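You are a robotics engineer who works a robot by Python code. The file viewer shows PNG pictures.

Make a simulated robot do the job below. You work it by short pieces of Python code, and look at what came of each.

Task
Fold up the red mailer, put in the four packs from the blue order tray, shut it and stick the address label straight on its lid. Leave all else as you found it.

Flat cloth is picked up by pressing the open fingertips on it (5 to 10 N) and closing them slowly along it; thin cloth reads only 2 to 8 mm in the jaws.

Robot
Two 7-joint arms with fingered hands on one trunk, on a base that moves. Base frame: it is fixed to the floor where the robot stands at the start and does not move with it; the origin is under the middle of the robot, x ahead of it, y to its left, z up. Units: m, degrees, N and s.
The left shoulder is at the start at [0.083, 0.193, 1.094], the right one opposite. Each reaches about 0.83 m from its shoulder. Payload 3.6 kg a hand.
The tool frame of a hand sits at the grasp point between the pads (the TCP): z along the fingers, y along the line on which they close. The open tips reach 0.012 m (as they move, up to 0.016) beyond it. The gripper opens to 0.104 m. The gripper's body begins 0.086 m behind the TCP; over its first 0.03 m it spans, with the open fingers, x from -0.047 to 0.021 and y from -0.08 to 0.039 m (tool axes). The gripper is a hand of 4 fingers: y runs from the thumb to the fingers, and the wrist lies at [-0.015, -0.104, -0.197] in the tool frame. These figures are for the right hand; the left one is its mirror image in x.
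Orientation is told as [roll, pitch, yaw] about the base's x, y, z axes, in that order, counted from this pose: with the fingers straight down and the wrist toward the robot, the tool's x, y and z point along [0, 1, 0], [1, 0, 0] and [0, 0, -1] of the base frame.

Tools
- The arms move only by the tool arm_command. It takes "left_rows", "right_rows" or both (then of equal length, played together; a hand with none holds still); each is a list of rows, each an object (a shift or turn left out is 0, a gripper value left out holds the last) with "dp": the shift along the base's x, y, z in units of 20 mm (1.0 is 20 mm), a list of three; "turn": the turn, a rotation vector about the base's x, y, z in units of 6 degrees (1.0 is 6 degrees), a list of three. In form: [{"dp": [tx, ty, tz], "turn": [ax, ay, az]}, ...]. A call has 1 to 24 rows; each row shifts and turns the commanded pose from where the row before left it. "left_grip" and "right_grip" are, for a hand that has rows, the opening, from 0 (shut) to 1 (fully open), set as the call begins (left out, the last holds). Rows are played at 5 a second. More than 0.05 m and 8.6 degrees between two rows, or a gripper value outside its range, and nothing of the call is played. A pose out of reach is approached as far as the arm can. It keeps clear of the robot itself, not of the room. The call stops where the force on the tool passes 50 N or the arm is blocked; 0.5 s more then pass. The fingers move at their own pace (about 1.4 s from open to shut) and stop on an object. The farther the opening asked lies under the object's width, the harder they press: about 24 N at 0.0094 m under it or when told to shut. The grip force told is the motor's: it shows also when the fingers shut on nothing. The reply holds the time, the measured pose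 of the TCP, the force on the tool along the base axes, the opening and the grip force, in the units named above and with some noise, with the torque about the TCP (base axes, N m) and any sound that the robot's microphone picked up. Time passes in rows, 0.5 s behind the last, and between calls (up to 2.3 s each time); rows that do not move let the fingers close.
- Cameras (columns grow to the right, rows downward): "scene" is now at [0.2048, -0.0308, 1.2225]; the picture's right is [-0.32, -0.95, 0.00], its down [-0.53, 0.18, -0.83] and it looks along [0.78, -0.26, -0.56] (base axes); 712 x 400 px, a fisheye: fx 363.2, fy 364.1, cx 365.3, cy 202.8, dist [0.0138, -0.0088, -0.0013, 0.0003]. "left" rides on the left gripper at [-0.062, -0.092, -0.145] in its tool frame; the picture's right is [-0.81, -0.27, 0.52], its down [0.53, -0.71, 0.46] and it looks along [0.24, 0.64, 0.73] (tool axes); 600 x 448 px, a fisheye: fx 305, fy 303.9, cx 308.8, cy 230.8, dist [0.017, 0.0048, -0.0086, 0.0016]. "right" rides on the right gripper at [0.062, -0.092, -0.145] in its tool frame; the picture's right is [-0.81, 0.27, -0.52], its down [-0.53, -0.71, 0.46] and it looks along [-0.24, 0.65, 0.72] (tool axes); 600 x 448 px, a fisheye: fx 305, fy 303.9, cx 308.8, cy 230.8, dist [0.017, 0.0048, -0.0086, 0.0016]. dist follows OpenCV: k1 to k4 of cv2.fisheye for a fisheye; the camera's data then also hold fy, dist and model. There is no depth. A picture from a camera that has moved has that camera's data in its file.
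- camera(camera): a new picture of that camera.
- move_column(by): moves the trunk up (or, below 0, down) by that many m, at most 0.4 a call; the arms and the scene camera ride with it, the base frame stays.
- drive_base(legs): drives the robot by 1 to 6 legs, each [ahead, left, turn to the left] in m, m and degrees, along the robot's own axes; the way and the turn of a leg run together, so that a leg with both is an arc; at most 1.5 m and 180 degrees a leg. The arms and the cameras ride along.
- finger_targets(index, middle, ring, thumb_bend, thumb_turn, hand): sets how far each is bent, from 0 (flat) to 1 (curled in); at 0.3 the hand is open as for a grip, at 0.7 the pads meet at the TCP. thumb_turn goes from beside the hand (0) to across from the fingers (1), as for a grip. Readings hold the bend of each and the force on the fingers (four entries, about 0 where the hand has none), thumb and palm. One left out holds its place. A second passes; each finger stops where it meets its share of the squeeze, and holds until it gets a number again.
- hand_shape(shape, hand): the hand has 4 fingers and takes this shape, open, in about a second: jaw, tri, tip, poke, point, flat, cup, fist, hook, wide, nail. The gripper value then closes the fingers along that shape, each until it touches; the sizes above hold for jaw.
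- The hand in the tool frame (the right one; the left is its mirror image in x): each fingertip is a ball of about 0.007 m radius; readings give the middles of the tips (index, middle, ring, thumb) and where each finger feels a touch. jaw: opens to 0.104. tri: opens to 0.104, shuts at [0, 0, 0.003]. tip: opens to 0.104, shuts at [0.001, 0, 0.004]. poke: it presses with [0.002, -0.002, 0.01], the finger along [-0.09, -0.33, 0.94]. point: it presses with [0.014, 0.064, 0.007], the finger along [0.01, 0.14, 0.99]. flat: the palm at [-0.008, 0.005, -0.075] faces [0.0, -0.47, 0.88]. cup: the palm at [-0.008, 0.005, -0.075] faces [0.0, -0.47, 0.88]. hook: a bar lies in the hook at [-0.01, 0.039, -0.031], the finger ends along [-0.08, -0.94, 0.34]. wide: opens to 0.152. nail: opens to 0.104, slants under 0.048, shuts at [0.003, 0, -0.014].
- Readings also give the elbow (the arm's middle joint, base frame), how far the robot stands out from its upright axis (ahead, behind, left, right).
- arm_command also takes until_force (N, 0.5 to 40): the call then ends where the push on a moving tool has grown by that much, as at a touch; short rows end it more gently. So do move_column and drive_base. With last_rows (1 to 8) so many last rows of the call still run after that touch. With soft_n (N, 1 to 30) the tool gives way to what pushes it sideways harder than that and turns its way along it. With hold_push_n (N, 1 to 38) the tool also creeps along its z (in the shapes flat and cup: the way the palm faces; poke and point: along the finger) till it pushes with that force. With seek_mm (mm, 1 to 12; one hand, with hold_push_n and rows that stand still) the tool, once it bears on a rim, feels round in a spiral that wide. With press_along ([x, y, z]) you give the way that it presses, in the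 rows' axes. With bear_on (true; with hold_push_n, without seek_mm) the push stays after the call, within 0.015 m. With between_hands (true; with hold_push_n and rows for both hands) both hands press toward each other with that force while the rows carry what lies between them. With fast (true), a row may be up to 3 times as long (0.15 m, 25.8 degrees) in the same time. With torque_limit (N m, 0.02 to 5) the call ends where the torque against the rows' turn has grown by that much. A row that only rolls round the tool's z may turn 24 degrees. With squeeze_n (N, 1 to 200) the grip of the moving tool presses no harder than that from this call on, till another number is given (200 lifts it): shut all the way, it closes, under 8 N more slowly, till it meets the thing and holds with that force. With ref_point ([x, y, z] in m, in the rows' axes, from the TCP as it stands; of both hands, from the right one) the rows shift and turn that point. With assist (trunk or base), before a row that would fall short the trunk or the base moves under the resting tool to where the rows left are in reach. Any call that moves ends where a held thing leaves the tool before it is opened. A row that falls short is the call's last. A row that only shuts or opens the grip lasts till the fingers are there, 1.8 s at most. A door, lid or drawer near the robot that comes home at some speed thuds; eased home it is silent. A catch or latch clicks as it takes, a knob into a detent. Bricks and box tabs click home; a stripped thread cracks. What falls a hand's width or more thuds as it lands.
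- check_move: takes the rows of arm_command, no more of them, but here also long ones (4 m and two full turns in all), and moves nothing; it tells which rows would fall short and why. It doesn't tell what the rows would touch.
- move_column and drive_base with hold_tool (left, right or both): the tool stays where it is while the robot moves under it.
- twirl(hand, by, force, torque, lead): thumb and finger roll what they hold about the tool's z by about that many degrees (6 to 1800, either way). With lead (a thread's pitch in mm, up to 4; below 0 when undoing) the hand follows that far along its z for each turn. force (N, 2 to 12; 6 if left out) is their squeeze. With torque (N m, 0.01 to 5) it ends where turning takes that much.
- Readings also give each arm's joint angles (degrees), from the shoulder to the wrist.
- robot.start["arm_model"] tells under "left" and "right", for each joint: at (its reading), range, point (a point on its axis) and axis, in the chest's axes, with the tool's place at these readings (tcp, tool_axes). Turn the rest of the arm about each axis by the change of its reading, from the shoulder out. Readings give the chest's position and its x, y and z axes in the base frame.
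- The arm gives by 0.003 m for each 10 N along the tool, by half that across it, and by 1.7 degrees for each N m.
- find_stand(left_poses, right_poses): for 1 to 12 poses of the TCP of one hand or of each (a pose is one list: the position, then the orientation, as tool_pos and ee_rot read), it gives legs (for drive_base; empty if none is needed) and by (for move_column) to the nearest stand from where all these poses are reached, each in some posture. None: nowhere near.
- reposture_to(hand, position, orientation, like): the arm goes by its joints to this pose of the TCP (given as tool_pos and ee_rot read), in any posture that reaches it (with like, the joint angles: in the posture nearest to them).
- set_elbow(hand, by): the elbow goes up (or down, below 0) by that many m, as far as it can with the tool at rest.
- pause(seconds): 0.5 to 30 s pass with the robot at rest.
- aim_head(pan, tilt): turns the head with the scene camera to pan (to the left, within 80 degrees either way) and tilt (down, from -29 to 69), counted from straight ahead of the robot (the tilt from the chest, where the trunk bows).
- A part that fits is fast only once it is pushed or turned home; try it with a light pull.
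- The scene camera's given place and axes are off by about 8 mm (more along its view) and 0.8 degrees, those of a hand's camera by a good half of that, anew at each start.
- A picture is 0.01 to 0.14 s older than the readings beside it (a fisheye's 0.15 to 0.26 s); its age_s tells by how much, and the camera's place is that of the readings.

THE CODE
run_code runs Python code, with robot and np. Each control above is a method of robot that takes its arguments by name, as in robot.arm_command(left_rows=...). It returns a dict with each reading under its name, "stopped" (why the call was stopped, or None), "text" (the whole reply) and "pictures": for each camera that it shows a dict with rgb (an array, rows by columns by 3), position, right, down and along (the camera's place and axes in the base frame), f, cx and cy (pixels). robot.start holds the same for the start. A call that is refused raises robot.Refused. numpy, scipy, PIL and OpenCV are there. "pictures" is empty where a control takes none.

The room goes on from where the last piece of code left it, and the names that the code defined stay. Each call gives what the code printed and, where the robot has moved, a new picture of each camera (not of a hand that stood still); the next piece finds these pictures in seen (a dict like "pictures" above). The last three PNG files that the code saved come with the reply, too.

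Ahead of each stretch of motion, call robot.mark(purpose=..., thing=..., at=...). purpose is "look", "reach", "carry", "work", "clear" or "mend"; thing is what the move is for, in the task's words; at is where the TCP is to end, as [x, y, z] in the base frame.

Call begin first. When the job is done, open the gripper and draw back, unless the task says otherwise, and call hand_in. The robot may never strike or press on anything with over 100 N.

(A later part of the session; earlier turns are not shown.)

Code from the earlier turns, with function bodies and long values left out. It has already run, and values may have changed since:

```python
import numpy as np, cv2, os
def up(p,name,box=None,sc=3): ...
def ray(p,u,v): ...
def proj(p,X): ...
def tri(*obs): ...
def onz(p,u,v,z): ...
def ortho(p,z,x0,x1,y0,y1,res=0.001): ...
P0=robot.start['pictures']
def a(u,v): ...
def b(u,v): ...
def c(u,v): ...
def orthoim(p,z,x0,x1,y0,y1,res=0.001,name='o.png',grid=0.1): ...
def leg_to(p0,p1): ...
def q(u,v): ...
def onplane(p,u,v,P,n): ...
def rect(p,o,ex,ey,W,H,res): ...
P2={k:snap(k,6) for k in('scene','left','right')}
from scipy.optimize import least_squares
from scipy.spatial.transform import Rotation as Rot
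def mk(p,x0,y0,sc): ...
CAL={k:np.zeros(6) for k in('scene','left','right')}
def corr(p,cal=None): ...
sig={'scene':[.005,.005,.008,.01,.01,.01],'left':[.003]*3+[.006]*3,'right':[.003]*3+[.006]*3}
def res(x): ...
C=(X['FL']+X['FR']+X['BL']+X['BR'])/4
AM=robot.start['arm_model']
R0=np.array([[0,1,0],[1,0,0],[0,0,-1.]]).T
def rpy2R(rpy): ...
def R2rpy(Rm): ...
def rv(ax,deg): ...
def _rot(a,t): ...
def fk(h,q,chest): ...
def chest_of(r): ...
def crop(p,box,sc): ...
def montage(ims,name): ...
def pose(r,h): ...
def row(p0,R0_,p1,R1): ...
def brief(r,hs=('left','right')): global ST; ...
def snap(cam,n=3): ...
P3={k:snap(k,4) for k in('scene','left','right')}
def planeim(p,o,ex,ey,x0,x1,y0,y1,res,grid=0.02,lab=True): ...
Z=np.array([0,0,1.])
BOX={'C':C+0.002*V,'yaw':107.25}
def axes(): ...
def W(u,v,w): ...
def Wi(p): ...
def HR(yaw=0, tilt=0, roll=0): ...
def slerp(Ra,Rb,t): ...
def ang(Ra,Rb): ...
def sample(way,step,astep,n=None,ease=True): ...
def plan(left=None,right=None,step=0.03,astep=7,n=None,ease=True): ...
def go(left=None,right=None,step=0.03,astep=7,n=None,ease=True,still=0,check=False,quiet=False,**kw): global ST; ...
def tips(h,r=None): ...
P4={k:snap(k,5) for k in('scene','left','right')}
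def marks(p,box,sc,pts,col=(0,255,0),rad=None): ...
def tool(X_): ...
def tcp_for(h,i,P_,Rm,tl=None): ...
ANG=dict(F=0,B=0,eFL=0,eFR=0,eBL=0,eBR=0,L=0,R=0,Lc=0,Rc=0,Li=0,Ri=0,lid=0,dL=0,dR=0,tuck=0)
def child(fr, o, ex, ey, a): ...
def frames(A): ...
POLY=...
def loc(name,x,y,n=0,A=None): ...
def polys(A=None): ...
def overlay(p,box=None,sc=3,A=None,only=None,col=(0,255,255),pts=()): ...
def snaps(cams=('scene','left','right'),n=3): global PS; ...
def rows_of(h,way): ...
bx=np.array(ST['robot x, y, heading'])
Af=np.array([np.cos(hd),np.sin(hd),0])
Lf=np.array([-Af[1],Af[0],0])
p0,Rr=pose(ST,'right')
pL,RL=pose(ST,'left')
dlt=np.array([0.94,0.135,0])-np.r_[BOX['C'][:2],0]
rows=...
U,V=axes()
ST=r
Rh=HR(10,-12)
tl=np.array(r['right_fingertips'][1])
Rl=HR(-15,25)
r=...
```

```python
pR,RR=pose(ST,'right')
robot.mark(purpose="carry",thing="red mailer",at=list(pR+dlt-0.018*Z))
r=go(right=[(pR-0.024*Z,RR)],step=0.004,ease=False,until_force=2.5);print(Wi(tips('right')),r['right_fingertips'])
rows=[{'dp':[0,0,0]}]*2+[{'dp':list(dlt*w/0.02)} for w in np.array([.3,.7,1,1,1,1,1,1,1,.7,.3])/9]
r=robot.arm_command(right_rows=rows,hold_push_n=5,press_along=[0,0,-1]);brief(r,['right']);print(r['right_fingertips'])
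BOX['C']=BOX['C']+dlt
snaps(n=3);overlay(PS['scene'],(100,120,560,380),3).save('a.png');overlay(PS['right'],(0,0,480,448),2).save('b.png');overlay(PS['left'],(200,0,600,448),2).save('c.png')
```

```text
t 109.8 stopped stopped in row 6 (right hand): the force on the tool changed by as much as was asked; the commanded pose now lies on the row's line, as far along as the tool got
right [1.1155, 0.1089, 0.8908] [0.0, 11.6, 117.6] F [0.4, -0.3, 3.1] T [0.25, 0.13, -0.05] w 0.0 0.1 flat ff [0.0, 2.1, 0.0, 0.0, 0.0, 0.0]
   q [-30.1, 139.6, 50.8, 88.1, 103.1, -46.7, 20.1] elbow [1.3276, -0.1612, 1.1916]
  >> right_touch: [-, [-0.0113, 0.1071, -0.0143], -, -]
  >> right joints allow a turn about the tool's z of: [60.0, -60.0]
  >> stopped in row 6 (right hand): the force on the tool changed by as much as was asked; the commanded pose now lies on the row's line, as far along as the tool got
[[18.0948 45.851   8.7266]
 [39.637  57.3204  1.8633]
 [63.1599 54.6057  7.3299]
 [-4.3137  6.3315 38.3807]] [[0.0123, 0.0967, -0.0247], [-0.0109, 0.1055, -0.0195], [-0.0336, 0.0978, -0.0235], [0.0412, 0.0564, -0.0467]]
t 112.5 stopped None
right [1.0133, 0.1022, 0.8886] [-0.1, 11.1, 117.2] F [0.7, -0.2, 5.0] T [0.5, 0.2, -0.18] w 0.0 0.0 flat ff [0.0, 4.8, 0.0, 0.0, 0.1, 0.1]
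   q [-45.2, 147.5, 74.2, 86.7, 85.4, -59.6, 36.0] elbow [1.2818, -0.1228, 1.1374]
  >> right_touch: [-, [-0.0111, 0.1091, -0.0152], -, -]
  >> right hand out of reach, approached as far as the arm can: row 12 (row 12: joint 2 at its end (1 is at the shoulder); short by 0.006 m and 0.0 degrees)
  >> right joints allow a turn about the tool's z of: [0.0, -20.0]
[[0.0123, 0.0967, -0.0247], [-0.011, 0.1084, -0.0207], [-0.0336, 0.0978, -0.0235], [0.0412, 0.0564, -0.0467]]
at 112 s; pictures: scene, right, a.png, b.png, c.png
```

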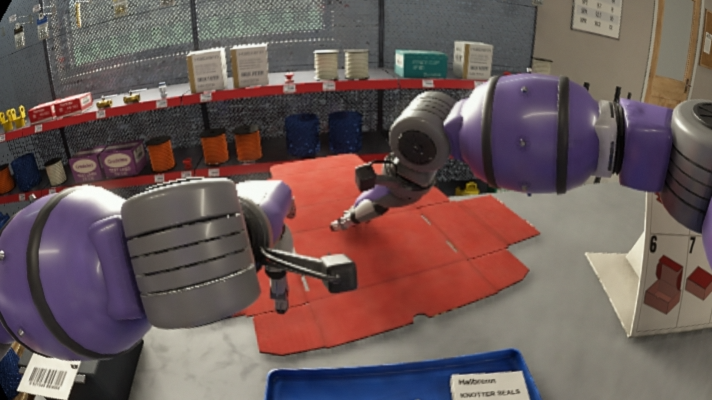

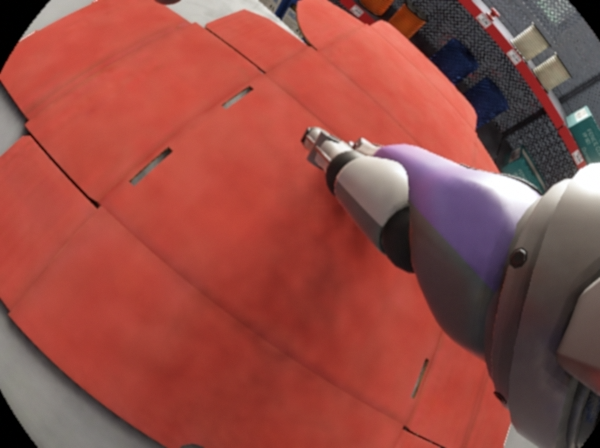

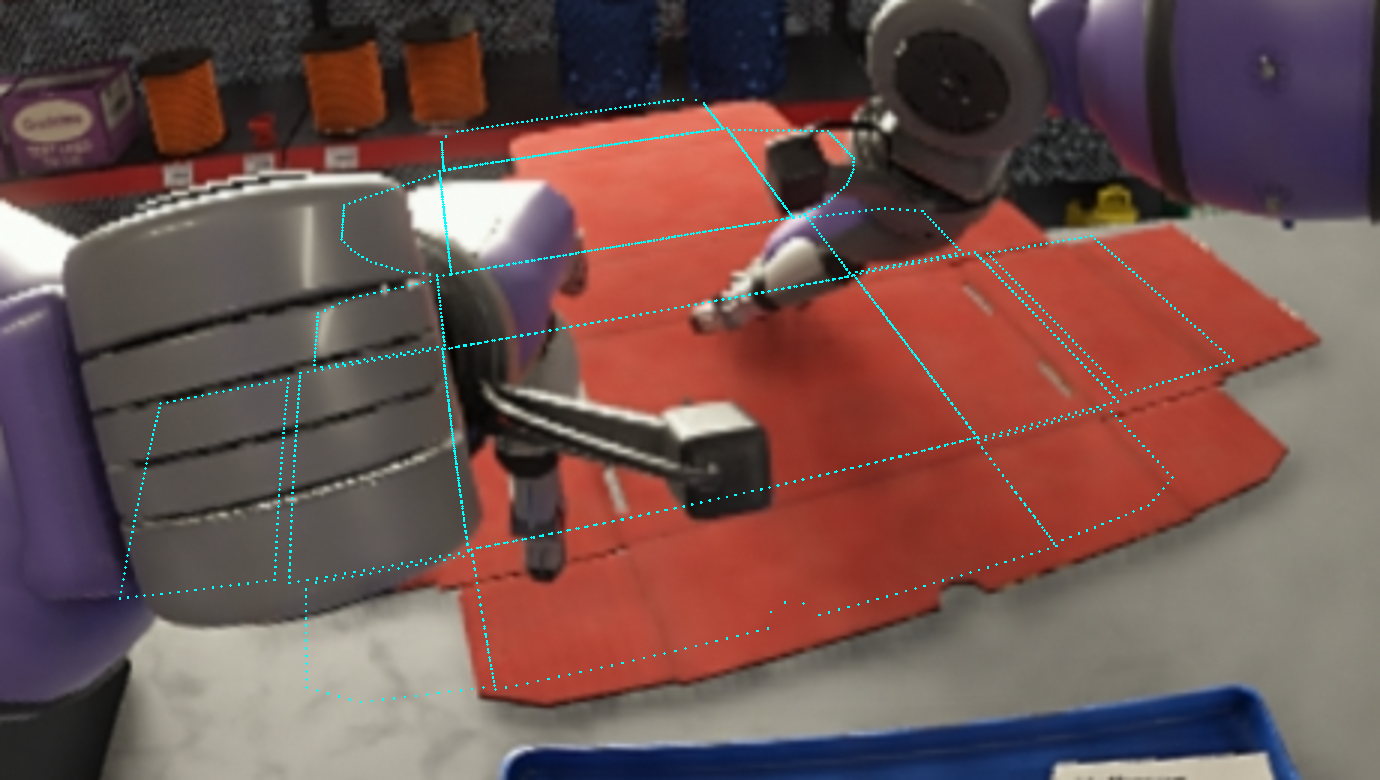

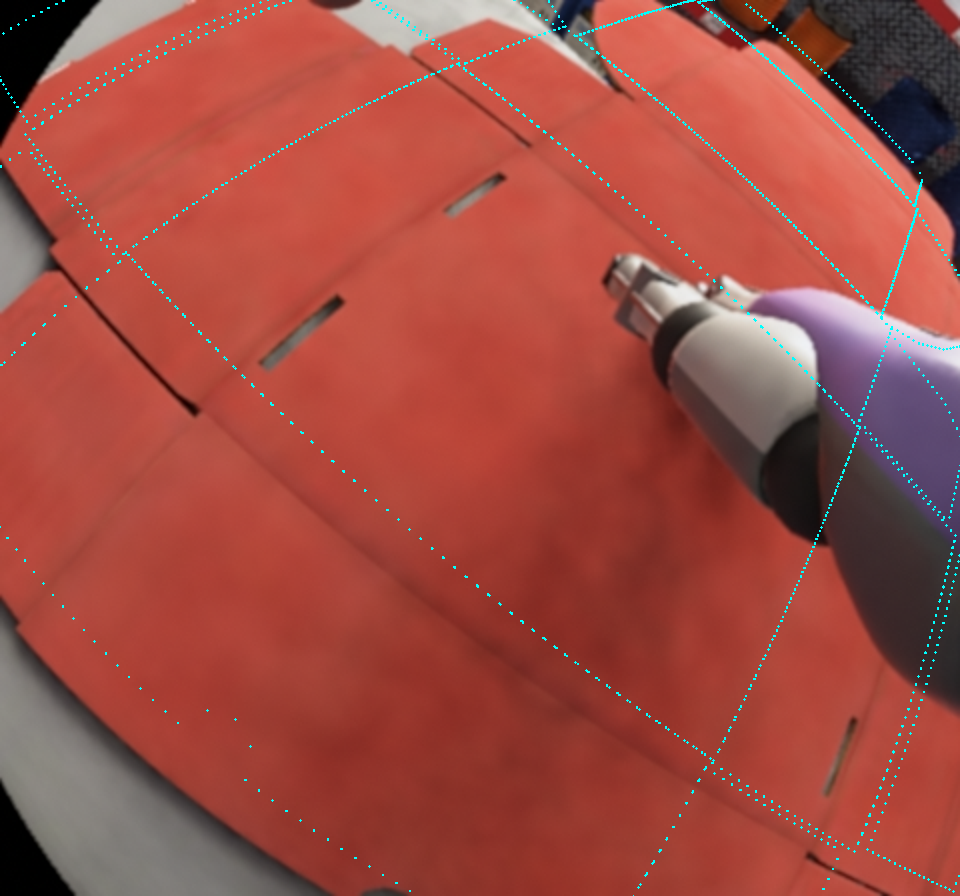

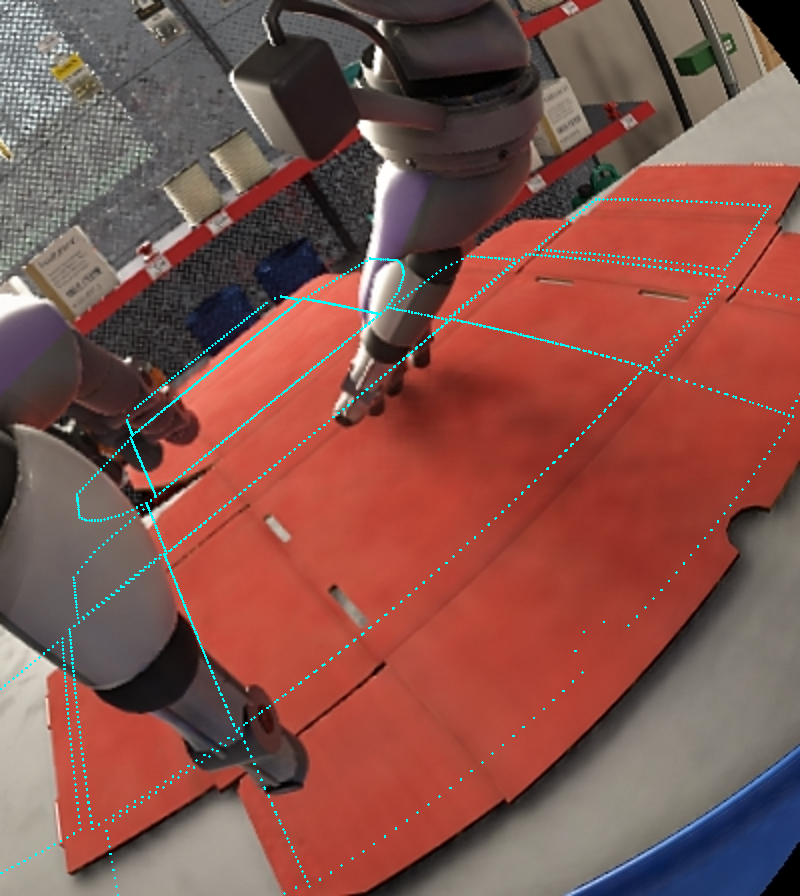

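```python
def fit(obs,free=('x','y','yaw'),prior=0.0,verbose=True):
    # obs: ((pic,u,v),panel,x,y) for a point, or ((pic,u,v),panel,(x0,y0),(x1,y1)) for a point on an edge
    C0=BOX['C'].copy();y0=BOX['yaw'];A0=dict(ANG)
    def setx(x):
        BOX['C']=C0.copy();BOX['yaw']=y0;ANG.update(A0)
        for k,v in zip(free,x):
            if k in'xyz' :BOX['C']['xyz'.index(k)]+=v/1000
            elif k=='yaw':BOX['yaw']+=v
            else:ANG[k]+=v
    def rs(x):
        setx(x);r=[]
        for (p,u,v),n,a_,b_ in obs:
            if np.ndim(a_)==0:r+=list(proj(p,W(*loc(n,a_,b_)))-[u,v])
            else:
                P_=W(*loc(n,*a_));Q_=W(*loc(n,*b_));o,d=ray(p,u,v);nn=np.cross(P_-o,Q_-o);r.append(p['f']*d@nn/np.linalg.norm(nn))
        return np.r_[r,np.array(x)*(prior or 1e-3)]
    s=least_squares(rs,np.zeros(len(free)),loss='soft_l1',f_scale=2,diff_step=None,x_scale=1.0);setx(s.x)
    global U,V;U,V=axes()
    if verbose:print(BOX,{k:round(ANG[k],1) for k in free if k in ANG},'res',s.fun[:-len(free)].round(1))
def M(cam,x0,y0,sc):return mk(corr(PS[cam]),x0,y0,sc)
BOX['C']=np.array([1.01,0.135,0.8868])
fr=M('right',0,0,2);fl=M('left',200,0,2);fs=M('scene',100,120,3)
fit([(fr(197,413),'base',-123.5,-82),(fl(383,665),'base',-123.5,-82),(fl(733,299),'base',123.5,-82),(fr(808,855),'base',123.5,-82),(fr(530,147),'base',-123.5,82),(fl(250,508),'base',-123.5,82),
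 (fs(1320,340),'Ri',-76,77.5),(fs(1175,225),'Ri',76,77.5),(fl(70,872),'Li',-76,77.5),(fl(510,802),'F',-122,81),(fs(940,605),'F',-11,81),(fs(990,591),'F',11,81)],free=('x','y','z','yaw'))
```

```text
{'C': array([1.0036, 0.1402, 0.8864]), 'yaw': np.float64(109.26266113981124)} {} res [ 2.9  6.2 -1.4 -1.4 -3.6 -0.3  3.8  2.4  0.2  4.  -2.3 -0.7 -0.3  0.9 -2.3  0.5 -2.7  1.5 -0.1  0.6 -2.   2.2 -3.   1.7]
at 112 s; pictures: none, as the robot has not moved
```

```python
from scipy.ndimage import map_coordinates,gaussian_filter
P5=dict(PS)
FREE={'F':[2,6+1],'tuck':[1,2,3,4,5,6,7],'Li':[1,2,3],'Ri':[1,2,3],'dL':[1,2,3,4,5,6],'dR':[1,2,3,4,5,6],'eFL':[2,3,4],'eFR':[2,3,4],'eBL':[2,3,4],'eBR':[2,3,4]}
def redness(p):
    a=p['rgb'].astype(float);return gaussian_filter((a[...,0]-a[...,1])/(a.sum(-1)+60),0.5)
def edgeobs(p,rng=6,free=FREE,stepmm=7):
    pc_=corr(p);red=redness(p);out=[];H_,W_=red.shape
    for n,ids in free.items():
        P_=np.array(POLY[n],float);cen=P_.mean(0)
        for i in ids:
            a_,b_=P_[i],P_[(i+1)%len(P_)];ln=np.linalg.norm(b_-a_);d=(b_-a_)/ln;nn=np.array([d[1],-d[0]]);nn*=np.sign(nn@((a_+b_)/2-cen))
            k=max(1,int(ln/stepmm))
            for t in (np.arange(k)+.5)/k:
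                x=a_+(b_-a_)*t;u0=proj(pc_,W(*loc(n,*x)));u1=proj(pc_,W(*loc(n,*(x+d))));u2=proj(pc_,W(*loc(n,*(x+nn))))
                tg=(u1-u0)/np.linalg.norm(u1-u0);nr=np.array([tg[1],-tg[0]]);nr*=np.sign(nr@(u2-u0))
                if not(8<u0[0]<W_-8 and 8<u0[1]<H_-8):continue
                s=np.arange(-rng-2,rng+2.01,.25);pr=map_coordinates(red,[u0[1]+s*nr[1],u0[0]+s*nr[0]],order=1,mode='nearest')
                g=-np.gradient(pr);j=np.argmax(g[8:-8])+8
                if pr[j-8]>0.2 and pr[j+8]<0.13:
                    w=np.maximum(g[j-4:j+5],0);sj=(s[j-4:j+5]@w)/w.sum();out.append((n,x,u0+sj*nr,nr))
    return out
sets=[([P2['scene'],P2['left'],P2['right'],P3['scene'],P3['left'],P3['right'],P4['scene'],P4['left'],P4['right'],P0['left'],P0['right'],P0['scene']],C+0.002*np.array([-.296,.955,0]),107.25),([P5[k] for k in P5],BOX['C'].copy(),BOX['yaw'])]
ZTOP=0.8822
for it in range(3):
    E=[]
    for pics,c_,y_ in sets:
        BOX['C'],BOX['yaw']=c_,y_;E.append([(p,edgeobs(p,7 if it==0 else 3)) for p in pics])
    E=[[(p,np.array([loc(n,*x) for n,x,_,_ in o]),np.array([e[2] for e in o]),np.array([e[3] for e in o])) for p,o in Es if len(o)>3] for Es in E]
    def rs(x):
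        cal={k:x[6*i:6*i+6] for i,k in enumerate(sig)};r=[];su,sv=x[-2:]
        for j,Es in enumerate(E):
            cx_,cy_,yw=x[18+3*j:21+3*j];y=np.radians(yw);Bm=np.array([[np.sin(y),-np.cos(y),0],[np.cos(y),np.sin(y),0],[0,0,1]])
            for p,Lc,uv,nr in Es:r.append(np.sum((proj(corr(p,cal),np.array([cx_,cy_,ZTOP])+(Lc*[su,sv,1])@Bm/1000)-uv)*nr,1)/1.5)
        for k in sig:r.append(cal[k]/sig[k])
        return np.concatenate(r)
    x0=np.r_[np.concatenate([CAL[k] for k in sig]),np.concatenate([[s_[1][0],s_[1][1],s_[2]] for s_ in sets]),1,1]
    s=least_squares(rs,x0,loss='cauchy',x_scale='jac')
    for i,k in enumerate(sig):CAL[k]=s.x[6*i:6*i+6]
    sets=[(sets[j][0],np.array([*s.x[18+3*j:20+3*j],ZTOP]),s.x[20+3*j]) for j in range(2)]
    print(len(s.fun),np.median(np.abs(s.fun))*1.5,s.x[18:])
print(CAL)
BOX['C'],BOX['yaw']=sets[1][1].copy(),sets[1][2];U,V=axes()
overlay(PS['scene'],(180,140,560,370),4).save('a.png');overlay(PS['right'],(0,0,500,448),2).save('b.png');overlay(PS['left'],(200,0,600,448),3).save('c.png')
```

```text
2765 0.5242167644725203 [  1.0582   0.1327 106.8901   1.0056   0.1416 109.0772   1.0076   1.0016]
2714 0.5069634865261001 [  1.0584   0.1327 106.8724   1.0056   0.1416 109.0632   1.0081   1.0018]
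2716 0.5035489198086733 [  1.0584   0.1327 106.8764   1.0056   0.1416 109.0598   1.0082   1.0019]
{'scene': array([ 0.0047,  0.0056, -0.0106, -0.0019, -0.0023, -0.0036]), 'left': array([ 0.0016, -0.0015,  0.0029, -0.0139,  0.0056,  0.0075]), 'right': array([ 0.0073,  0.0067, -0.0003,  0.0031, -0.0017,  0.0037])}
at 112 s; pictures: a.png, b.png, c.png
```

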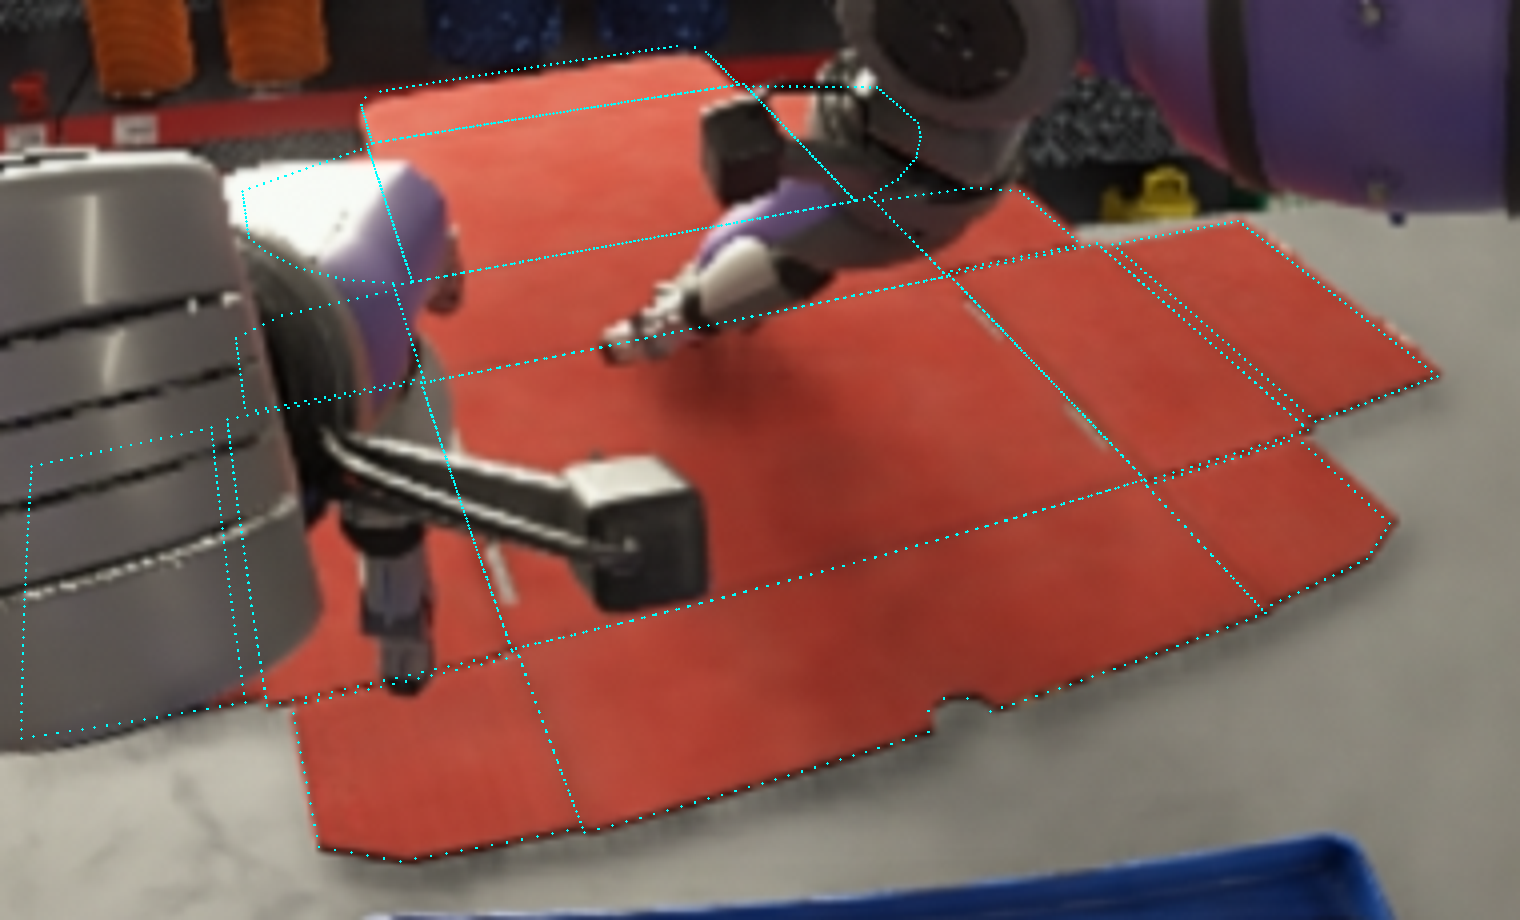

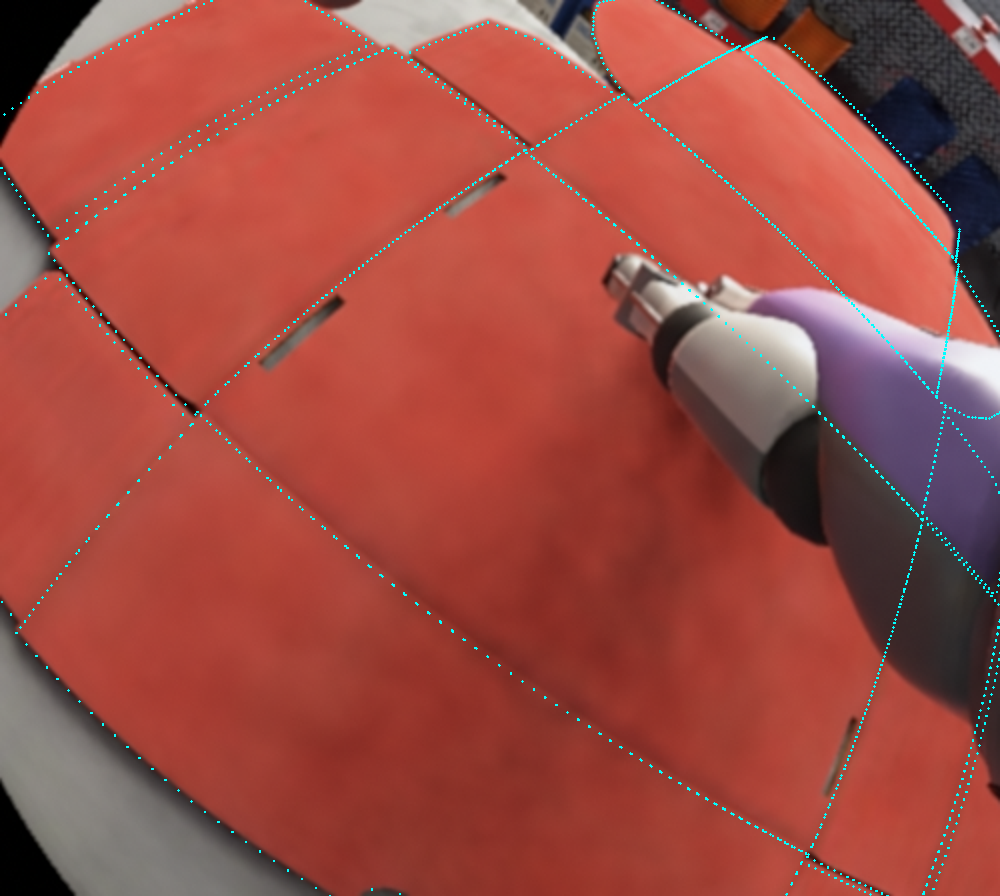

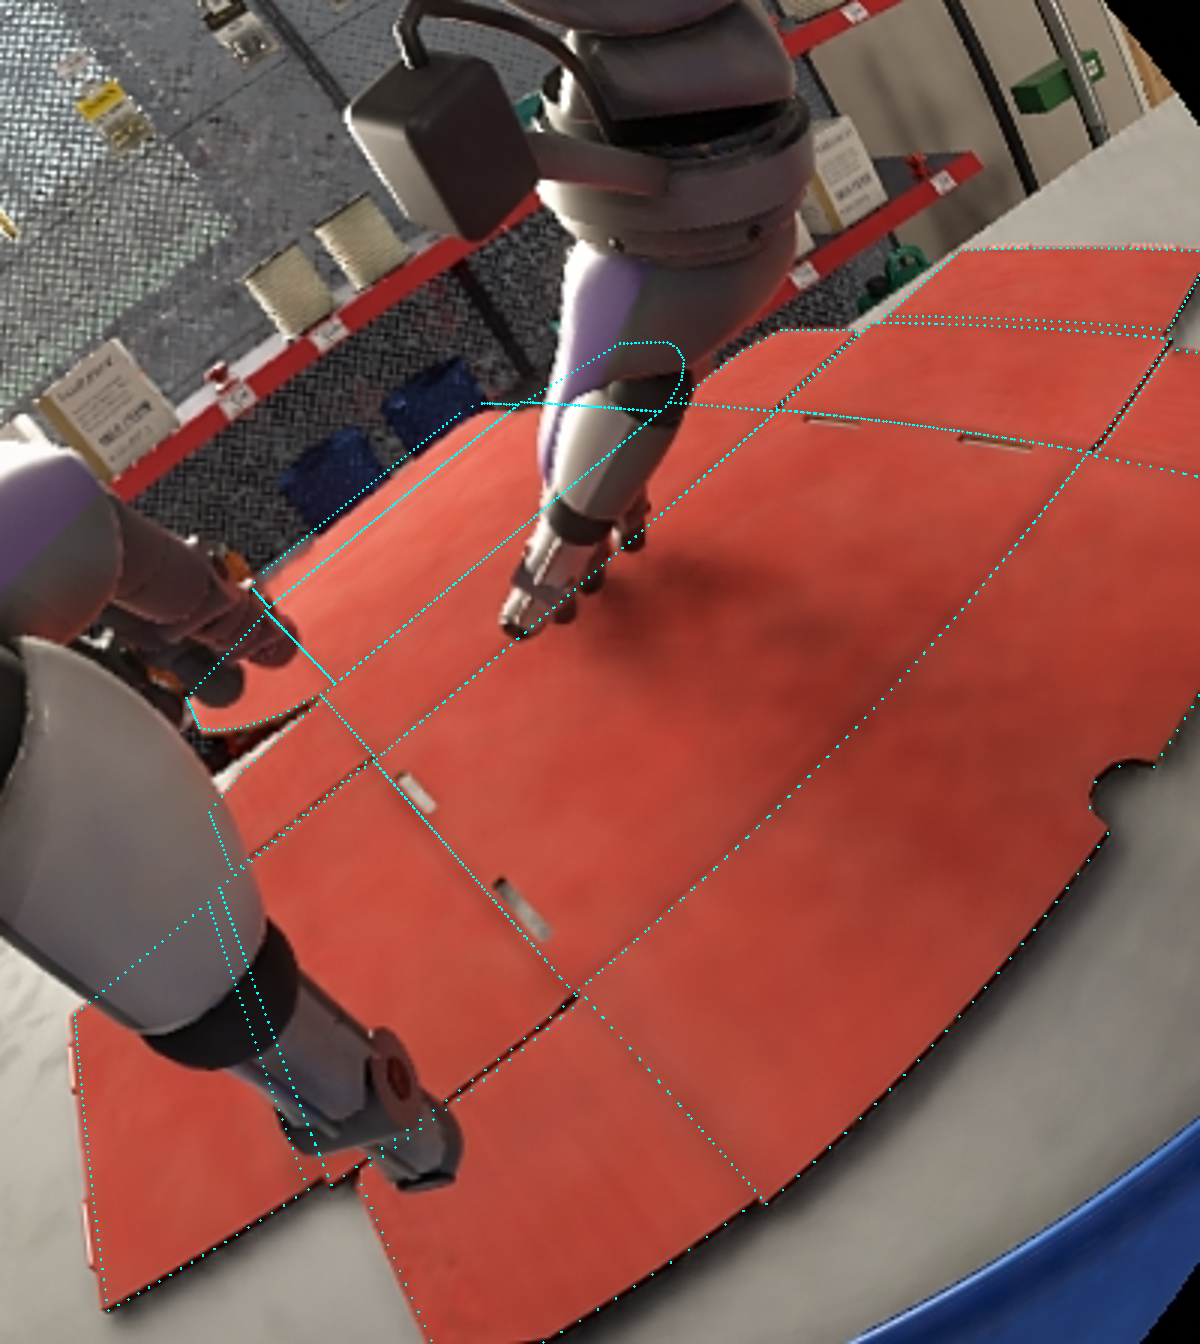

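```python
ZT=0.8802
JAW=np.array([[0.006,0.059,0.003],[-0.011,0.059,0.004],[-0.028,0.06,0],[0,-0.0595,0.002]])
FLAT=np.array([[0.0123,0.0967,-0.0247],[-0.0109,0.1055,-0.0195],[-0.0336,0.0978,-0.0235],[0.0412,0.0564,-0.0467]])
def jaw(op):
    t=JAW.copy();y=op/2+0.0075;t[:3,1]=y;t[3,1]=-y;return t
def mir(h,t):return np.array(t)*([-1,1,1] if h=='left' else [1,1,1])
def two(a,b,l1,l2,side):
    d=b-a;L_=np.linalg.norm(d);e=d/L_
    if L_>=l1+l2:return a+e*L_*l1/(l1+l2)
    x=(l1*l1-l2*l2+L_*L_)/(2*L_);n=side*np.array([0,e[2],-e[1]]);n/=np.linalg.norm(n);return a+e*x+n*np.sqrt(max(l1*l1-x*x,0))
def handsph(h,t):
    # t: tips in right-hand convention
    S_=[]
    def cap(nm,a,b,ra,rb,n):
        for s in np.linspace(0,1,n):S_.append((nm,np.array(a)*(1-s)+np.array(b)*s,ra*(1-s)+rb*s))
    cap('wrist',(-.015,-.104,-.197),(-.015,-.104,-.197),.048,.048,1);cap('neck',(-.015,-.08,-.165),(-.015,-.052,-.128),.036,.034,3)
    for x in(.005,-.012,-.028):cap('palm',(x,-.025,-.108),(x,.022,-.078),.019,.017,4)
    cap('cam',(.066,-.103,-.157),(.066,-.103,-.157),.024,.024,1);cap('cam',(.055,-.1,-.157),(.02,-.085,-.16),.009,.009,3)
    for i,x in enumerate((.008,-.011,-.029)):
        m=np.array([x,.031,-.069]);pp=two(m,t[i],.042,.042,1);cap('f%d'%i,m,pp,.01,.009,4);cap('f%d'%i,pp,t[i],.009,.0072,5)
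    cm=np.array([.003,-.03,-.097]);mc=two(cm,t[3],.048,.056,-1);cap('th',cm,mc,.017,.013,4);cap('th',mc,t[3],.011,.0078,6)
    return [s[0] for s in S_],mir(h,[s[1] for s in S_]),np.array([s[2] for s in S_])
def dpoly(P_,poly):
    poly=np.array(poly,float);a_=poly;b_=np.roll(poly,-1,0);d=b_-a_
    t=np.clip(((P_[:,None]-a_)*d).sum(-1)/(d*d).sum(-1),0,1);dist=np.linalg.norm(P_[:,None]-a_-t[...,None]*d,axis=-1).min(1)
    y=P_[:,1:2];cr=((a_[:,1]>y)!=(b_[:,1]>y))&(P_[:,0:1]<a_[:,0]+(y-a_[:,1])*d[:,0]/(d[:,1]+1e-12))
    return np.where(cr.sum(1)%2==1,0,dist)
def prism(P_,poly,z0,z1):return np.hypot(dpoly(P_[:,:2],poly),np.maximum(0,np.maximum(z0-P_[:,2],P_[:,2]-z1)))
OBST={'table':([(0.513,0.205),(0.607,-0.447),(1.95,-0.25),(1.88,0.41)],0.78,ZT),'tray':([(0.885,-0.086),(1.172,-0.073),(1.18,-0.33),(0.893,-0.343)],ZT,ZT+0.03),
'disp':([(0.59,-0.082),(0.712,-0.062),(0.728,-0.178),(0.606,-0.196)],ZT,0.957)}
CARD=np.array([[1.3405,-0.081,ZT],[1.748,-0.15,ZT],[1.772,-0.005,1.152],[1.362,0.06,1.152]])
def dcard(P_):
    ex=CARD[1]-CARD[0];Wd=np.linalg.norm(ex);ex=ex/Wd;ey=CARD[3]-CARD[0];ey=ey-ex*(ey@ex);H_=np.linalg.norm(ey);ey/=H_;d=P_-CARD[0]
    return np.hypot(dpoly(np.stack([d@ex,d@ey],1),[(0,0),(Wd,0),(Wd,H_),(0,H_)]),d@np.cross(ex,ey))
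def sph(h,ps,t=None,elbow=None):
    t=mir(h,ST[h+'_fingertips']) if t is None else t
    nm,c_,r_=handsph(h,t);c_=ps[0]+c_@ps[1].T
    if elbow is not None:
        w=c_[0];ex=[w+(np.array(elbow)-w)*s for s in(.2,.35,.5,.65,.8,1)];nm=nm+['arm']*6;c_=np.r_[c_,ex];r_=np.r_[r_,.052,.062,.06,.05,.048,.055]
    return nm,c_,r_
def clear(h,ps,t=None,A=None,other=None,elbow=None,lim=12,skip=()):
    nm,c_,r_=sph(h,ps,t,elbow);out={};f=frames(A or ANG);Pb=Wi(c_)
    def put(k,d):
        for n in set(nm):
            m=min(d[i] for i in range(len(nm)) if nm[i]==n)
            if m<lim and k not in skip:out[n+'-'+k]=int(round(m))
    for k,(O,X_,Y_,N) in f.items():
        d=Pb-O;put(k,np.hypot(dpoly(np.stack([d@X_,d@Y_],1),POLY[k]),np.maximum(0,np.abs(d@N+1)-1))-r_*1e3)
    for k,(poly,z0,z1) in OBST.items():put(k,(prism(c_,poly,z0,z1)-r_)*1e3)
    put('card',(dcard(c_)-r_)*1e3-20)
    if other is not None:put('hand',(np.linalg.norm(c_[:,None]-other[1],axis=-1)-r_[:,None]-other[2]).min(1)*1e3)
    return out
def at(h,t,P_,Rm):return (np.asarray(P_)-Rm@mir(h,t),Rm)
Rh=HR(-3,-8);pr=at('right',FLAT[1],W(95,155,16),Rh)
Rl=HR(-15,45);pl=at('left',JAW[3],W(-55,-183,14),Rl)
print(clear('right',pr,FLAT,lim=25),clear('left',pl,JAW,other=sph('right',pr,FLAT),lim=30))
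p0,Rr=pose(ST,'right');wr=[(p0+0.015*Z+0.01*U,Rr),pr];wl=[at('left',JAW[3],W(-70,-185,45),HR(-15,38)),pl]
go(left=wl,right=wr,step=0.02,check=True)
```

```text
{'f1-B': 9, 'f2-B': 14, 'f0-B': 15, 'f1-lid': 11, 'f2-lid': 21, 'f0-lid': 20, 'f1-eBR': 24, 'f2-eBR': 14, 'f1-dR': 19, 'f2-dR': 21} {'th-F': 17, 'th-table': 8, 'th-tray': 8}
8 right hand would fall short: row 3, 4, 5, 6, 7, 8 (row 3: joint 2 at its end (1 is at the shoulder); short by 0.009 m and 1.0 degrees; another posture of the arm reaches the last pose; with assist the robot looks for a place from which the rows are in reach)
left fingertips at the last pose, as now bent (base frame): [[1.014, 0.035, 0.979], [0.997, 0.035, 0.978], [0.98, 0.032, 0.98], [1.014, -0.05, 0.895]]
right fingertips at the last pose, as now bent (base frame): [[1.022, 0.303, 0.901], [1.041, 0.321, 0.895], [1.065, 0.317, 0.9], [1.005, 0.26, 0.929]]
at 112 s; pictures: scene
```

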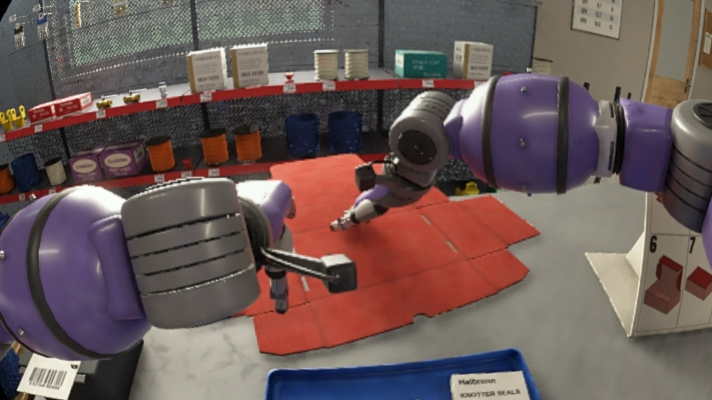

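```python
def ik(h,ps,q0,chest=None,w=0.002,iters=60):
    chest=chest or chest_of(ST);q=np.array(q0,float);rg=np.array(AM[h]['range'])
    for _ in range(iters):
        p_,Rm,pts,ax=fk(h,q,chest);e=np.r_[ps[0]-p_,0.25*Rot.from_matrix(ps[1]@Rm.T).as_rotvec()]
        if np.linalg.norm(e)<2e-4:break
        J=np.r_[np.cross(ax,p_-pts).T,0.25*ax.T]
        for k in range(3):
            dq=np.degrees(J.T@np.linalg.solve(J@J.T+w**2*np.eye(6)*4,e));bad=((q<=rg[:,0]+.01)&(dq<0))|((q>=rg[:,1]-.01)&(dq>0))
            if not bad.any():break
            J[:,bad]=0
        q=np.clip(q+dq*min(1,15/np.abs(dq).max()),rg[:,0],rg[:,1])
    return q,np.linalg.norm(e),pts[3]
ch=chest_of(ST);ql=ST['left_joint angles'];qr=ST['right_joint angles']
bx=np.array(ST['robot x, y, heading']);B0=np.r_[bx[:2],0]
def rob(p):d=np.array(p)-B0;return np.stack([d@Af,d@Lf,d[...,2]],-1)
print(rob(fk('left',ql,ch)[0]),rob(fk('right',ql,ch)[0]))
qt,e,el=ik('right',pr,[120,15,-70,50,75,-60,0]);print(qt,e,el)
def track(h,q,a_,b_,n=15):
    for s in np.linspace(0,1,n):q,e,el=ik(h,(a_[0]+(b_[0]-a_[0])*s,slerp(a_[1],b_[1],s)),q)
    return q,e,el
for P_,Rm in(([1.28,-0.10,1.10],HR(-10,20)),([1.30,-0.12,1.08],HR(-15,25)),([1.24,-0.08,1.08],HR(0,20)),([1.2,-0.02,1.08],HR(5,15)),([1.33,-0.15,1.1],HR(-15,25))):
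    ps=(np.array(P_),Rm);qa,ea,ela=track('right',qr,pose(ST,'right'),ps)
    qb,eb,elb=ik('right',ps,[qa[0]+170,180-qa[1],qa[2]-170,*qa[3:]])
    path=np.array([fk('right',qa+(qb-qa)*s,ch)[0] for s in np.linspace(0,1,11)])
    print(P_,qa.round(),round(ea,4),qb.round(),round(eb,4),ela,elb,'dev',np.linalg.norm(path-P_,axis=1).max().round(3),path.min(0),path.max(0))
```

```text
[0.5291 0.0366 0.9722] [ 0.5294 -0.0295  0.9722]
[118.0157  24.7488 -75.4884  54.9692  69.4098 -69.9603  19.9761] 7.996534157939233e-05 [ 1.24   -0.107   1.0719]
[1.28, -0.1, 1.1] [-10.  76.  93. 139.  88. -82.  33.] 0.0 [159. 104. -78. 139.  89. -79.  33.] 0.0 [ 1.4781 -0.4112  1.0583] [ 1.4788 -0.421   1.0669] dev 0.069 [ 1.2146 -0.1     1.1   ] [ 1.28   -0.0842  1.1208]
[1.3, -0.12, 1.08] [-31.  64. 109. 144.  87. -70.  32.] 0.0065 [149. 116. -71. 144.  87. -70.  32.] 0.0065 [ 1.4683 -0.4852  1.0506] [ 1.4682 -0.4858  1.0512] dev 0.135 [ 1.171  -0.1176  1.0824] [ 1.3034 -0.0873  1.1092]
[1.24, -0.08, 1.08] [-16.  79.  90. 139.  89. -71.  29.] 0.0 [154. 101. -81. 139.  90. -69.  29.] 0.0002 [ 1.479  -0.4023  1.0698] [ 1.4796 -0.4091  1.0779] dev 0.057 [ 1.1837 -0.0801  1.08  ] [ 1.24   -0.0722  1.0908]
[1.2, -0.02, 1.08] [-21.  95.  86. 127.  88. -66.  29.] 0.0 [149.  85. -84. 127.  88. -67.  29.] 0.0 [ 1.468  -0.3318  1.1221] [ 1.4678 -0.3295  1.1184] dev 0.031 [ 1.2    -0.0239  1.0747] [ 1.2306 -0.02    1.0809]
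[1.33, -0.15, 1.1] [ -9.  62. 102. 142.  92. -86.  25.] 0.0 [162. 119. -72. 142.  94. -81.  25.] 0.0 [ 1.4624 -0.4662  1.0037] [ 1.4614 -0.4867  1.017 ] dev 0.135 [ 1.2086 -0.15    1.1   ] [ 1.33   -0.1101  1.1514]
at 112 s; pictures: none, as the robot has not moved
```

```python
ps=(np.array([1.195,-0.015,1.08]),HR(5,15));p0,Rr=pose(ST,'right')
wr=[(p0+0.04*Z+0.02*U,Rr),ps];wl=[at('left',JAW[3],W(-70,-180,50),HR(-15,36)),at('left',JAW[3],W(-55,-178,18),HR(-15,42))]
go(left=wl,right=wr,check=True)
robot.mark(purpose="reach",thing="red mailer: front wall and overhanging back wall",at=list(pr[0]))
r=go(left=wl,right=wr)
qa=np.array(r['right_joint angles']);qb,eb,elb=ik('right',ps,[min(qa[0]+175,160),180-qa[1],qa[2]-170,*qa[3:]]);print(qb,eb,elb)
path=np.array([fk('right',qa+(qb-qa)*s,chest_of(r))[0] for s in np.linspace(0,1,11)]);print(path.min(0),path.max(0))
```

```text
11 every row is in reach
left fingertips at the last pose, as now bent (base frame): [[1.011, 0.044, 0.979], [0.994, 0.043, 0.978], [0.978, 0.04, 0.98], [1.012, -0.045, 0.9]]
right fingertips at the last pose, as now bent (base frame): [[1.145, 0.058, 1.126], [1.161, 0.079, 1.125], [1.186, 0.078, 1.125], [1.137, 0.006, 1.137]]
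t 115.0 stopped None
left [1.0107, -0.0014, 0.9413] [-0.1, -42.1, 94.3] F [-0.4, -0.3, 0.1] T [-0.02, 0.02, 0.0] w 0.0991 0.1 jaw ff [0.0, 0.0, 0.0, 0.1, 0.1, 0.1]
   q [108.9, 10.2, -93.9, 123.2, -4.4, -111.4, 91.9] elbow [0.7249, -0.1533, 1.0114]
right [1.1927, -0.0148, 1.0772] [-0.1, -14.2, 114.6] F [0.4, -0.2, -1.0] T [-0.02, 0.0, 0.03] w 0.0 0.2 flat ff [0.0, 0.0, 0.0, 0.0, 0.0, 0.0]
   q [-34.3, 97.0, 98.7, 126.6, 87.2, -67.5, 29.7] elbow [1.4664, -0.3192, 1.1221]
  >> left joints allow a turn about the tool's z of: [110.0, -60.0]
  >> right joints allow a turn about the tool's z of: [150.0, -190.0]
[138.4637  83.5034 -73.4743 126.8697  86.4796 -68.0043  29.8038] 3.07104111816335e-06 [ 1.4654 -0.3208  1.1174]
[ 1.1921 -0.0206  1.0737] [ 1.2373 -0.015   1.0815]
at 115 s; pictures: scene, right, left
```

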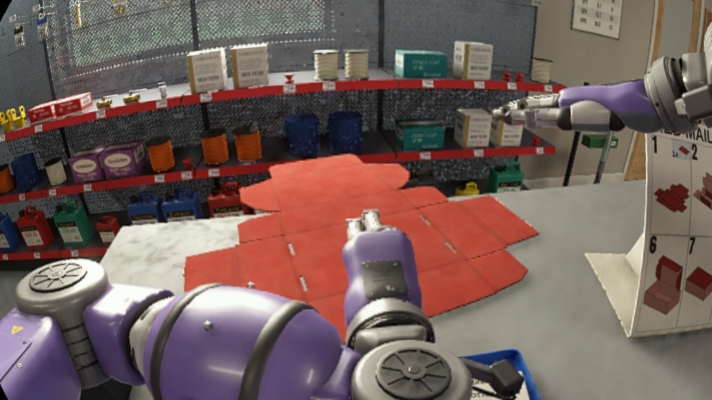

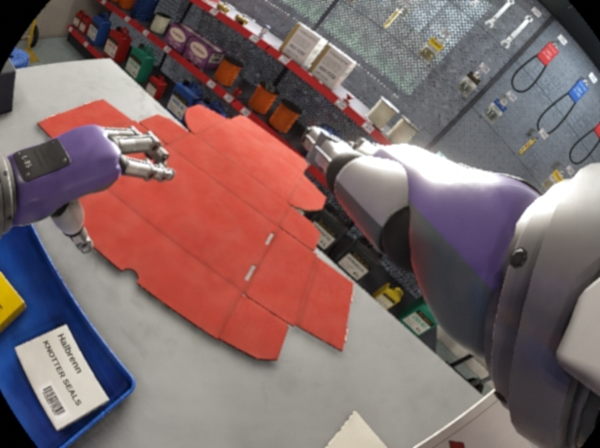

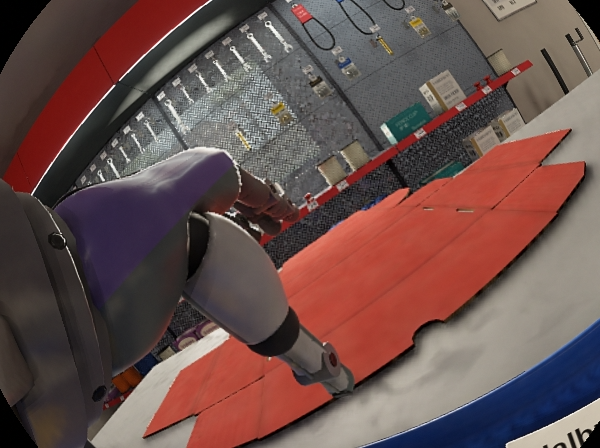

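```python
r=robot.reposture_to(hand='right',position=[float(x) for x in ps[0]],orientation=[float(x) for x in R2rpy(ps[1])],like=[float(x) for x in qb]);brief(r,['right'])
wr=[at('right',FLAT[1],W(100,135,70),HR(-1,-3)),at('right',FLAT[1],W(95,155,12),Rh)]
go(right=wr,step=0.025,check=True)
```

```text
t 120.8 stopped None
right [1.1944, -0.0136, 1.0771] [0.0, -14.8, 114.2] F [-0.1, 0.8, -1.5] T [0.03, 0.04, 0.01] w 0.0 0.1 flat ff [0.1, 0.1, 0.0, 0.0, 0.0, 0.0]
   q [-57.3, 97.6, 123.1, 126.7, 85.5, -70.1, 29.5] elbow [1.4677, -0.3167, 1.1073]
15 right hand would fall short: row 13, 14, 15 (row 13: joint 2 at its end (1 is at the shoulder); short by 0.008 m and 1.0 degrees; another posture of the arm reaches the last pose; with assist the robot looks for a place from which the rows are in reach)
right fingertips at the last pose, as now bent (base frame): [[1.027, 0.304, 0.904], [1.046, 0.316, 0.895], [1.07, 0.317, 0.903], [1.009, 0.26, 0.932]]
at 121 s; pictures: scene
```

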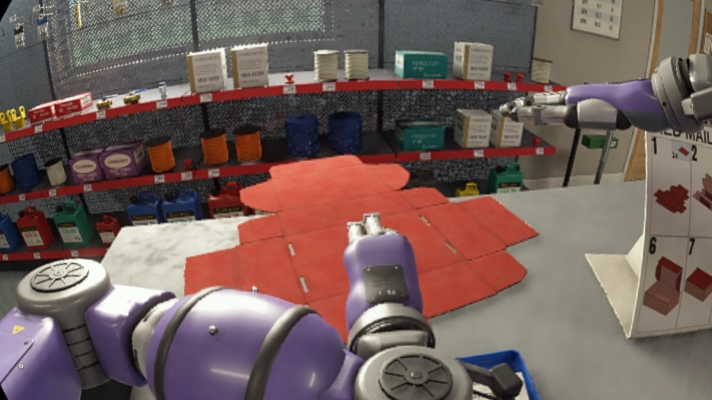

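```python
print(r['text'][-400:])
qa=np.array(ST['right_joint angles']);ch=chest_of(ST)
def sweep(h,qa,qb,t):
    out={};P_=[]
    for s in np.linspace(0,1,21):
        p_,Rm,pts,_=fk(h,qa+(qb-qa)*s,ch);P_.append(p_)
        for k,v in clear(h,(p_,Rm),t,elbow=pts[3],other=sph('left',pose(ST,'left'),elbow=ST['left_elbow']),lim=60).items():out[k]=min(v,out.get(k,999))
    return np.array(P_),out
for tgt in (at('right',FLAT[1],W(100,135,130),HR(-1,0)),at('right',FLAT[1],W(110,70,170),HR(0,5)),at('right',FLAT[1],W(120,10,200),HR(3,10))):
    for seed in([120,40,-75,90,75,-65,20],[95,45,-50,90,75,-65,20],[70,55,-20,110,75,-65,20]):
        qb,eb,elb=ik('right',tgt,seed);P_,o=sweep('right',qa,qb,FLAT)
        print(tgt[0],qb.round(),round(eb,4),elb,P_.min(0),P_.max(0),o)
```

```text
ht_joint angles: [-57.3, 97.6, 123.1, 126.7, 85.5, -70.1, 29.5]
right_elbow: [1.4677, -0.3167, 1.1073]
trunk travel left (down, up): [-0.322, 0.214]
robot x, y, heading: [0.9853, -0.5155, 95.8]
stands out: [0.58, 0.28, 0.284, 0.567]
chest position: [0.9776, -0.4497, 1.1013]
chest axes: [[-0.0879, 0.8331, -0.5461], [-0.9945, -0.1049, -0.0001], [-0.0574, 0.5431, 0.8377]]
head pan, tilt: [-8.0, 29.9]
[1.0784 0.1982 0.9927] [126.  34. -76.  69.  72. -72.  24.] 0.0 [ 1.2868 -0.124   1.1132] [ 1.0784 -0.0153  0.8891] [1.4078 0.1982 1.078 ] {'f1-card': -29, 'f2-card': -29, 'palm-card': -39, 'f0-card': -26, 'th-card': -34, 'neck-card': -53, 'cam-card': -22, 'wrist-card': -65, 'f1-table': 6, 'f2-table': -3, 'arm-table': 14, 'arm-card': -50, 'f0-table': 24, 'f1-Ri': 4, 'f2-Ri': -5, 'f0-Ri': 22, 'palm-table': 40, 'th-Ri': 58, 'th-table': 60, 'f1-R': 13, 'f0-R': 27, 'th-R': 58, 'f1-Rc': 11, 'f2-Rc': 16, 'f0-Rc': 29, 'th-Rc': 58, 'palm-Ri': 41, 'f1-eBR': 32, 'f2-R': 16, 'palm-R': 55, 'palm-Rc': 52, 'f1-base':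 44, 'f0-base': 50, 'f1-B': 44, 'f0-B': 54, 'f2-eBR': 36, 'f0-eBR': 48, 'f2-base': 52, 'f2-B': 53}
[1.0784 0.1982 0.9927] [117.  30. -58.  69.  61. -80.  20.] 0.0001 [ 1.2731 -0.1182  1.0768] [ 1.0785 -0.0153  0.8778] [1.4443 0.1981 1.0818] {'f1-card': -27, 'f2-card': -27, 'palm-card': -38, 'f0-card': -29, 'th-card': -33, 'neck-card': -50, 'f1-table': -5, 'f2-table': -7, 'arm-table': -1, 'cam-card': -26, 'wrist-card': -60, 'f0-table': 12, 'arm-card': -60, 'palm-table': 33, 'th-table': 47, 'f1-Ri': -1, 'f0-Ri': 10, 'th-Ri': 45, 'f2-Ri': -7, 'palm-Ri': 38, 'f1-R': 21, 'f0-R': 28, 'th-R': 53, 'f1-Rc': 16, 'f0-Rc': 28, 'th-Rc': 51, 'f1-eBR': 34, 'f0-eBR': 48, 'f2-R': 28, 'f2-Rc': 28, 'f0-base': 59, 'f2-eBR': 37}
[1.0784 0.1982 0.9927] [112.  26. -46.  69.  52. -86.  16.] 0.0 [ 1.2564 -0.1148  1.0525] [ 1.0784 -0.0153  0.8655] [1.4728 0.1982 1.0856] {'f1-card': -26, 'f2-card': -29, 'palm-card': -37, 'f0-card': -26, 'th-card': -36, 'neck-card': -52, 'f1-table': -8, 'f2-table': -8, 'arm-table': -15, 'cam-card': -25, 'wrist-card': -65, 'f0-table': -1, 'arm-card': -59, 'palm-table': 23, 'th-table': 34, 'f1-Ri': 0, 'f0-Ri': 2, 'th-Ri': 33, 'th-R': 49, 'th-Rc': 49, 'f2-Ri': -5, 'palm-Ri': 38, 'f1-R': 23, 'f0-R': 30, 'f1-Rc': 22, 'f2-Rc': 25, 'f0-Rc': 25, 'f1-eBR': 33, 'f2-eBR': 49, 'f0-eBR': 42, 'f2-R': 29}
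[1.1102 0.1424 1.0236] [127.  48. -73.  91.  72. -73.  31.] 0.0 [ 1.3545 -0.1626  1.114 ] [ 1.1102 -0.0153  0.9624] [1.3552 0.1424 1.0773] {'f1-card': -24, 'f2-card': -27, 'palm-card': -35, 'f0-card': -29, 'th-card': -30, 'neck-card': -34, 'wrist-card': 0, 'arm-table': 54, 'cam-card': 40, 'arm-card': 13}
[1.1102 0.1424 1.0236] [114.  43. -54.  91.  63. -83.  27.] 0.0 [ 1.3382 -0.1509  1.0704] [ 1.1102 -0.0153  0.9506] [1.3879 0.1424 1.0794] {'f2-card': -30, 'palm-card': -38, 'f1-card': -28, 'f0-card': -24, 'th-card': -36, 'neck-card': -42, 'arm-table': 33, 'cam-card': 29, 'wrist-card': -7, 'arm-card': 7}
[1.1102 0.1424 1.0236] [106.  38. -40.  91.  55. -90.  22.] 0.0 [ 1.3165 -0.1423  1.0379] [ 1.1102 -0.0153  0.9363] [1.4189 0.1424 1.082 ] {'f2-card': -27, 'palm-card': -38, 'f1-card': -29, 'f0-card': -30, 'th-card': -32, 'neck-card': -54, 'arm-table': 10, 'cam-card': 22, 'wrist-card': -11, 'arm-card': 2}
[1.1434 0.093  1.0447] [126.  60. -70. 106.  75. -71.  31.] 0.0 [ 1.4054 -0.21    1.1102] [ 1.1434 -0.0153  1.011 ] [1.3134 0.093  1.0773] {'f1-card': -4, 'f2-card': -21, 'palm-card': -25, 'f0-card': 15, 'th-card': 26, 'neck-card': 18}
[1.1434 0.093  1.0447] [110.  55. -48. 106.  68. -81.  27.] 0.0001 [ 1.3896 -0.1933  1.0658] [ 1.1434 -0.0153  1.0017] [1.3443 0.093  1.0791] {'f2-card': -28, 'palm-card': -33, 'f1-card': -27, 'f0-card': -14, 'th-card': 3, 'neck-card': 8, 'wrist-card': 57}
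[1.1434 0.093  1.0447] [101.  48. -33. 106.  62. -90.  23.] 0.0001 [ 1.3667 -0.1787  1.0302] [ 1.1434 -0.0168  0.9886] [1.3748 0.0929 1.0809] {'f1-card': -29, 'f2-card': -28, 'palm-card': -37, 'f0-card': -29, 'th-card': -20, 'neck-card': -2, 'arm-table': 37, 'wrist-card': 51, 'arm-card': 53}
at 121 s; pictures: none, as the robot has not moved
```

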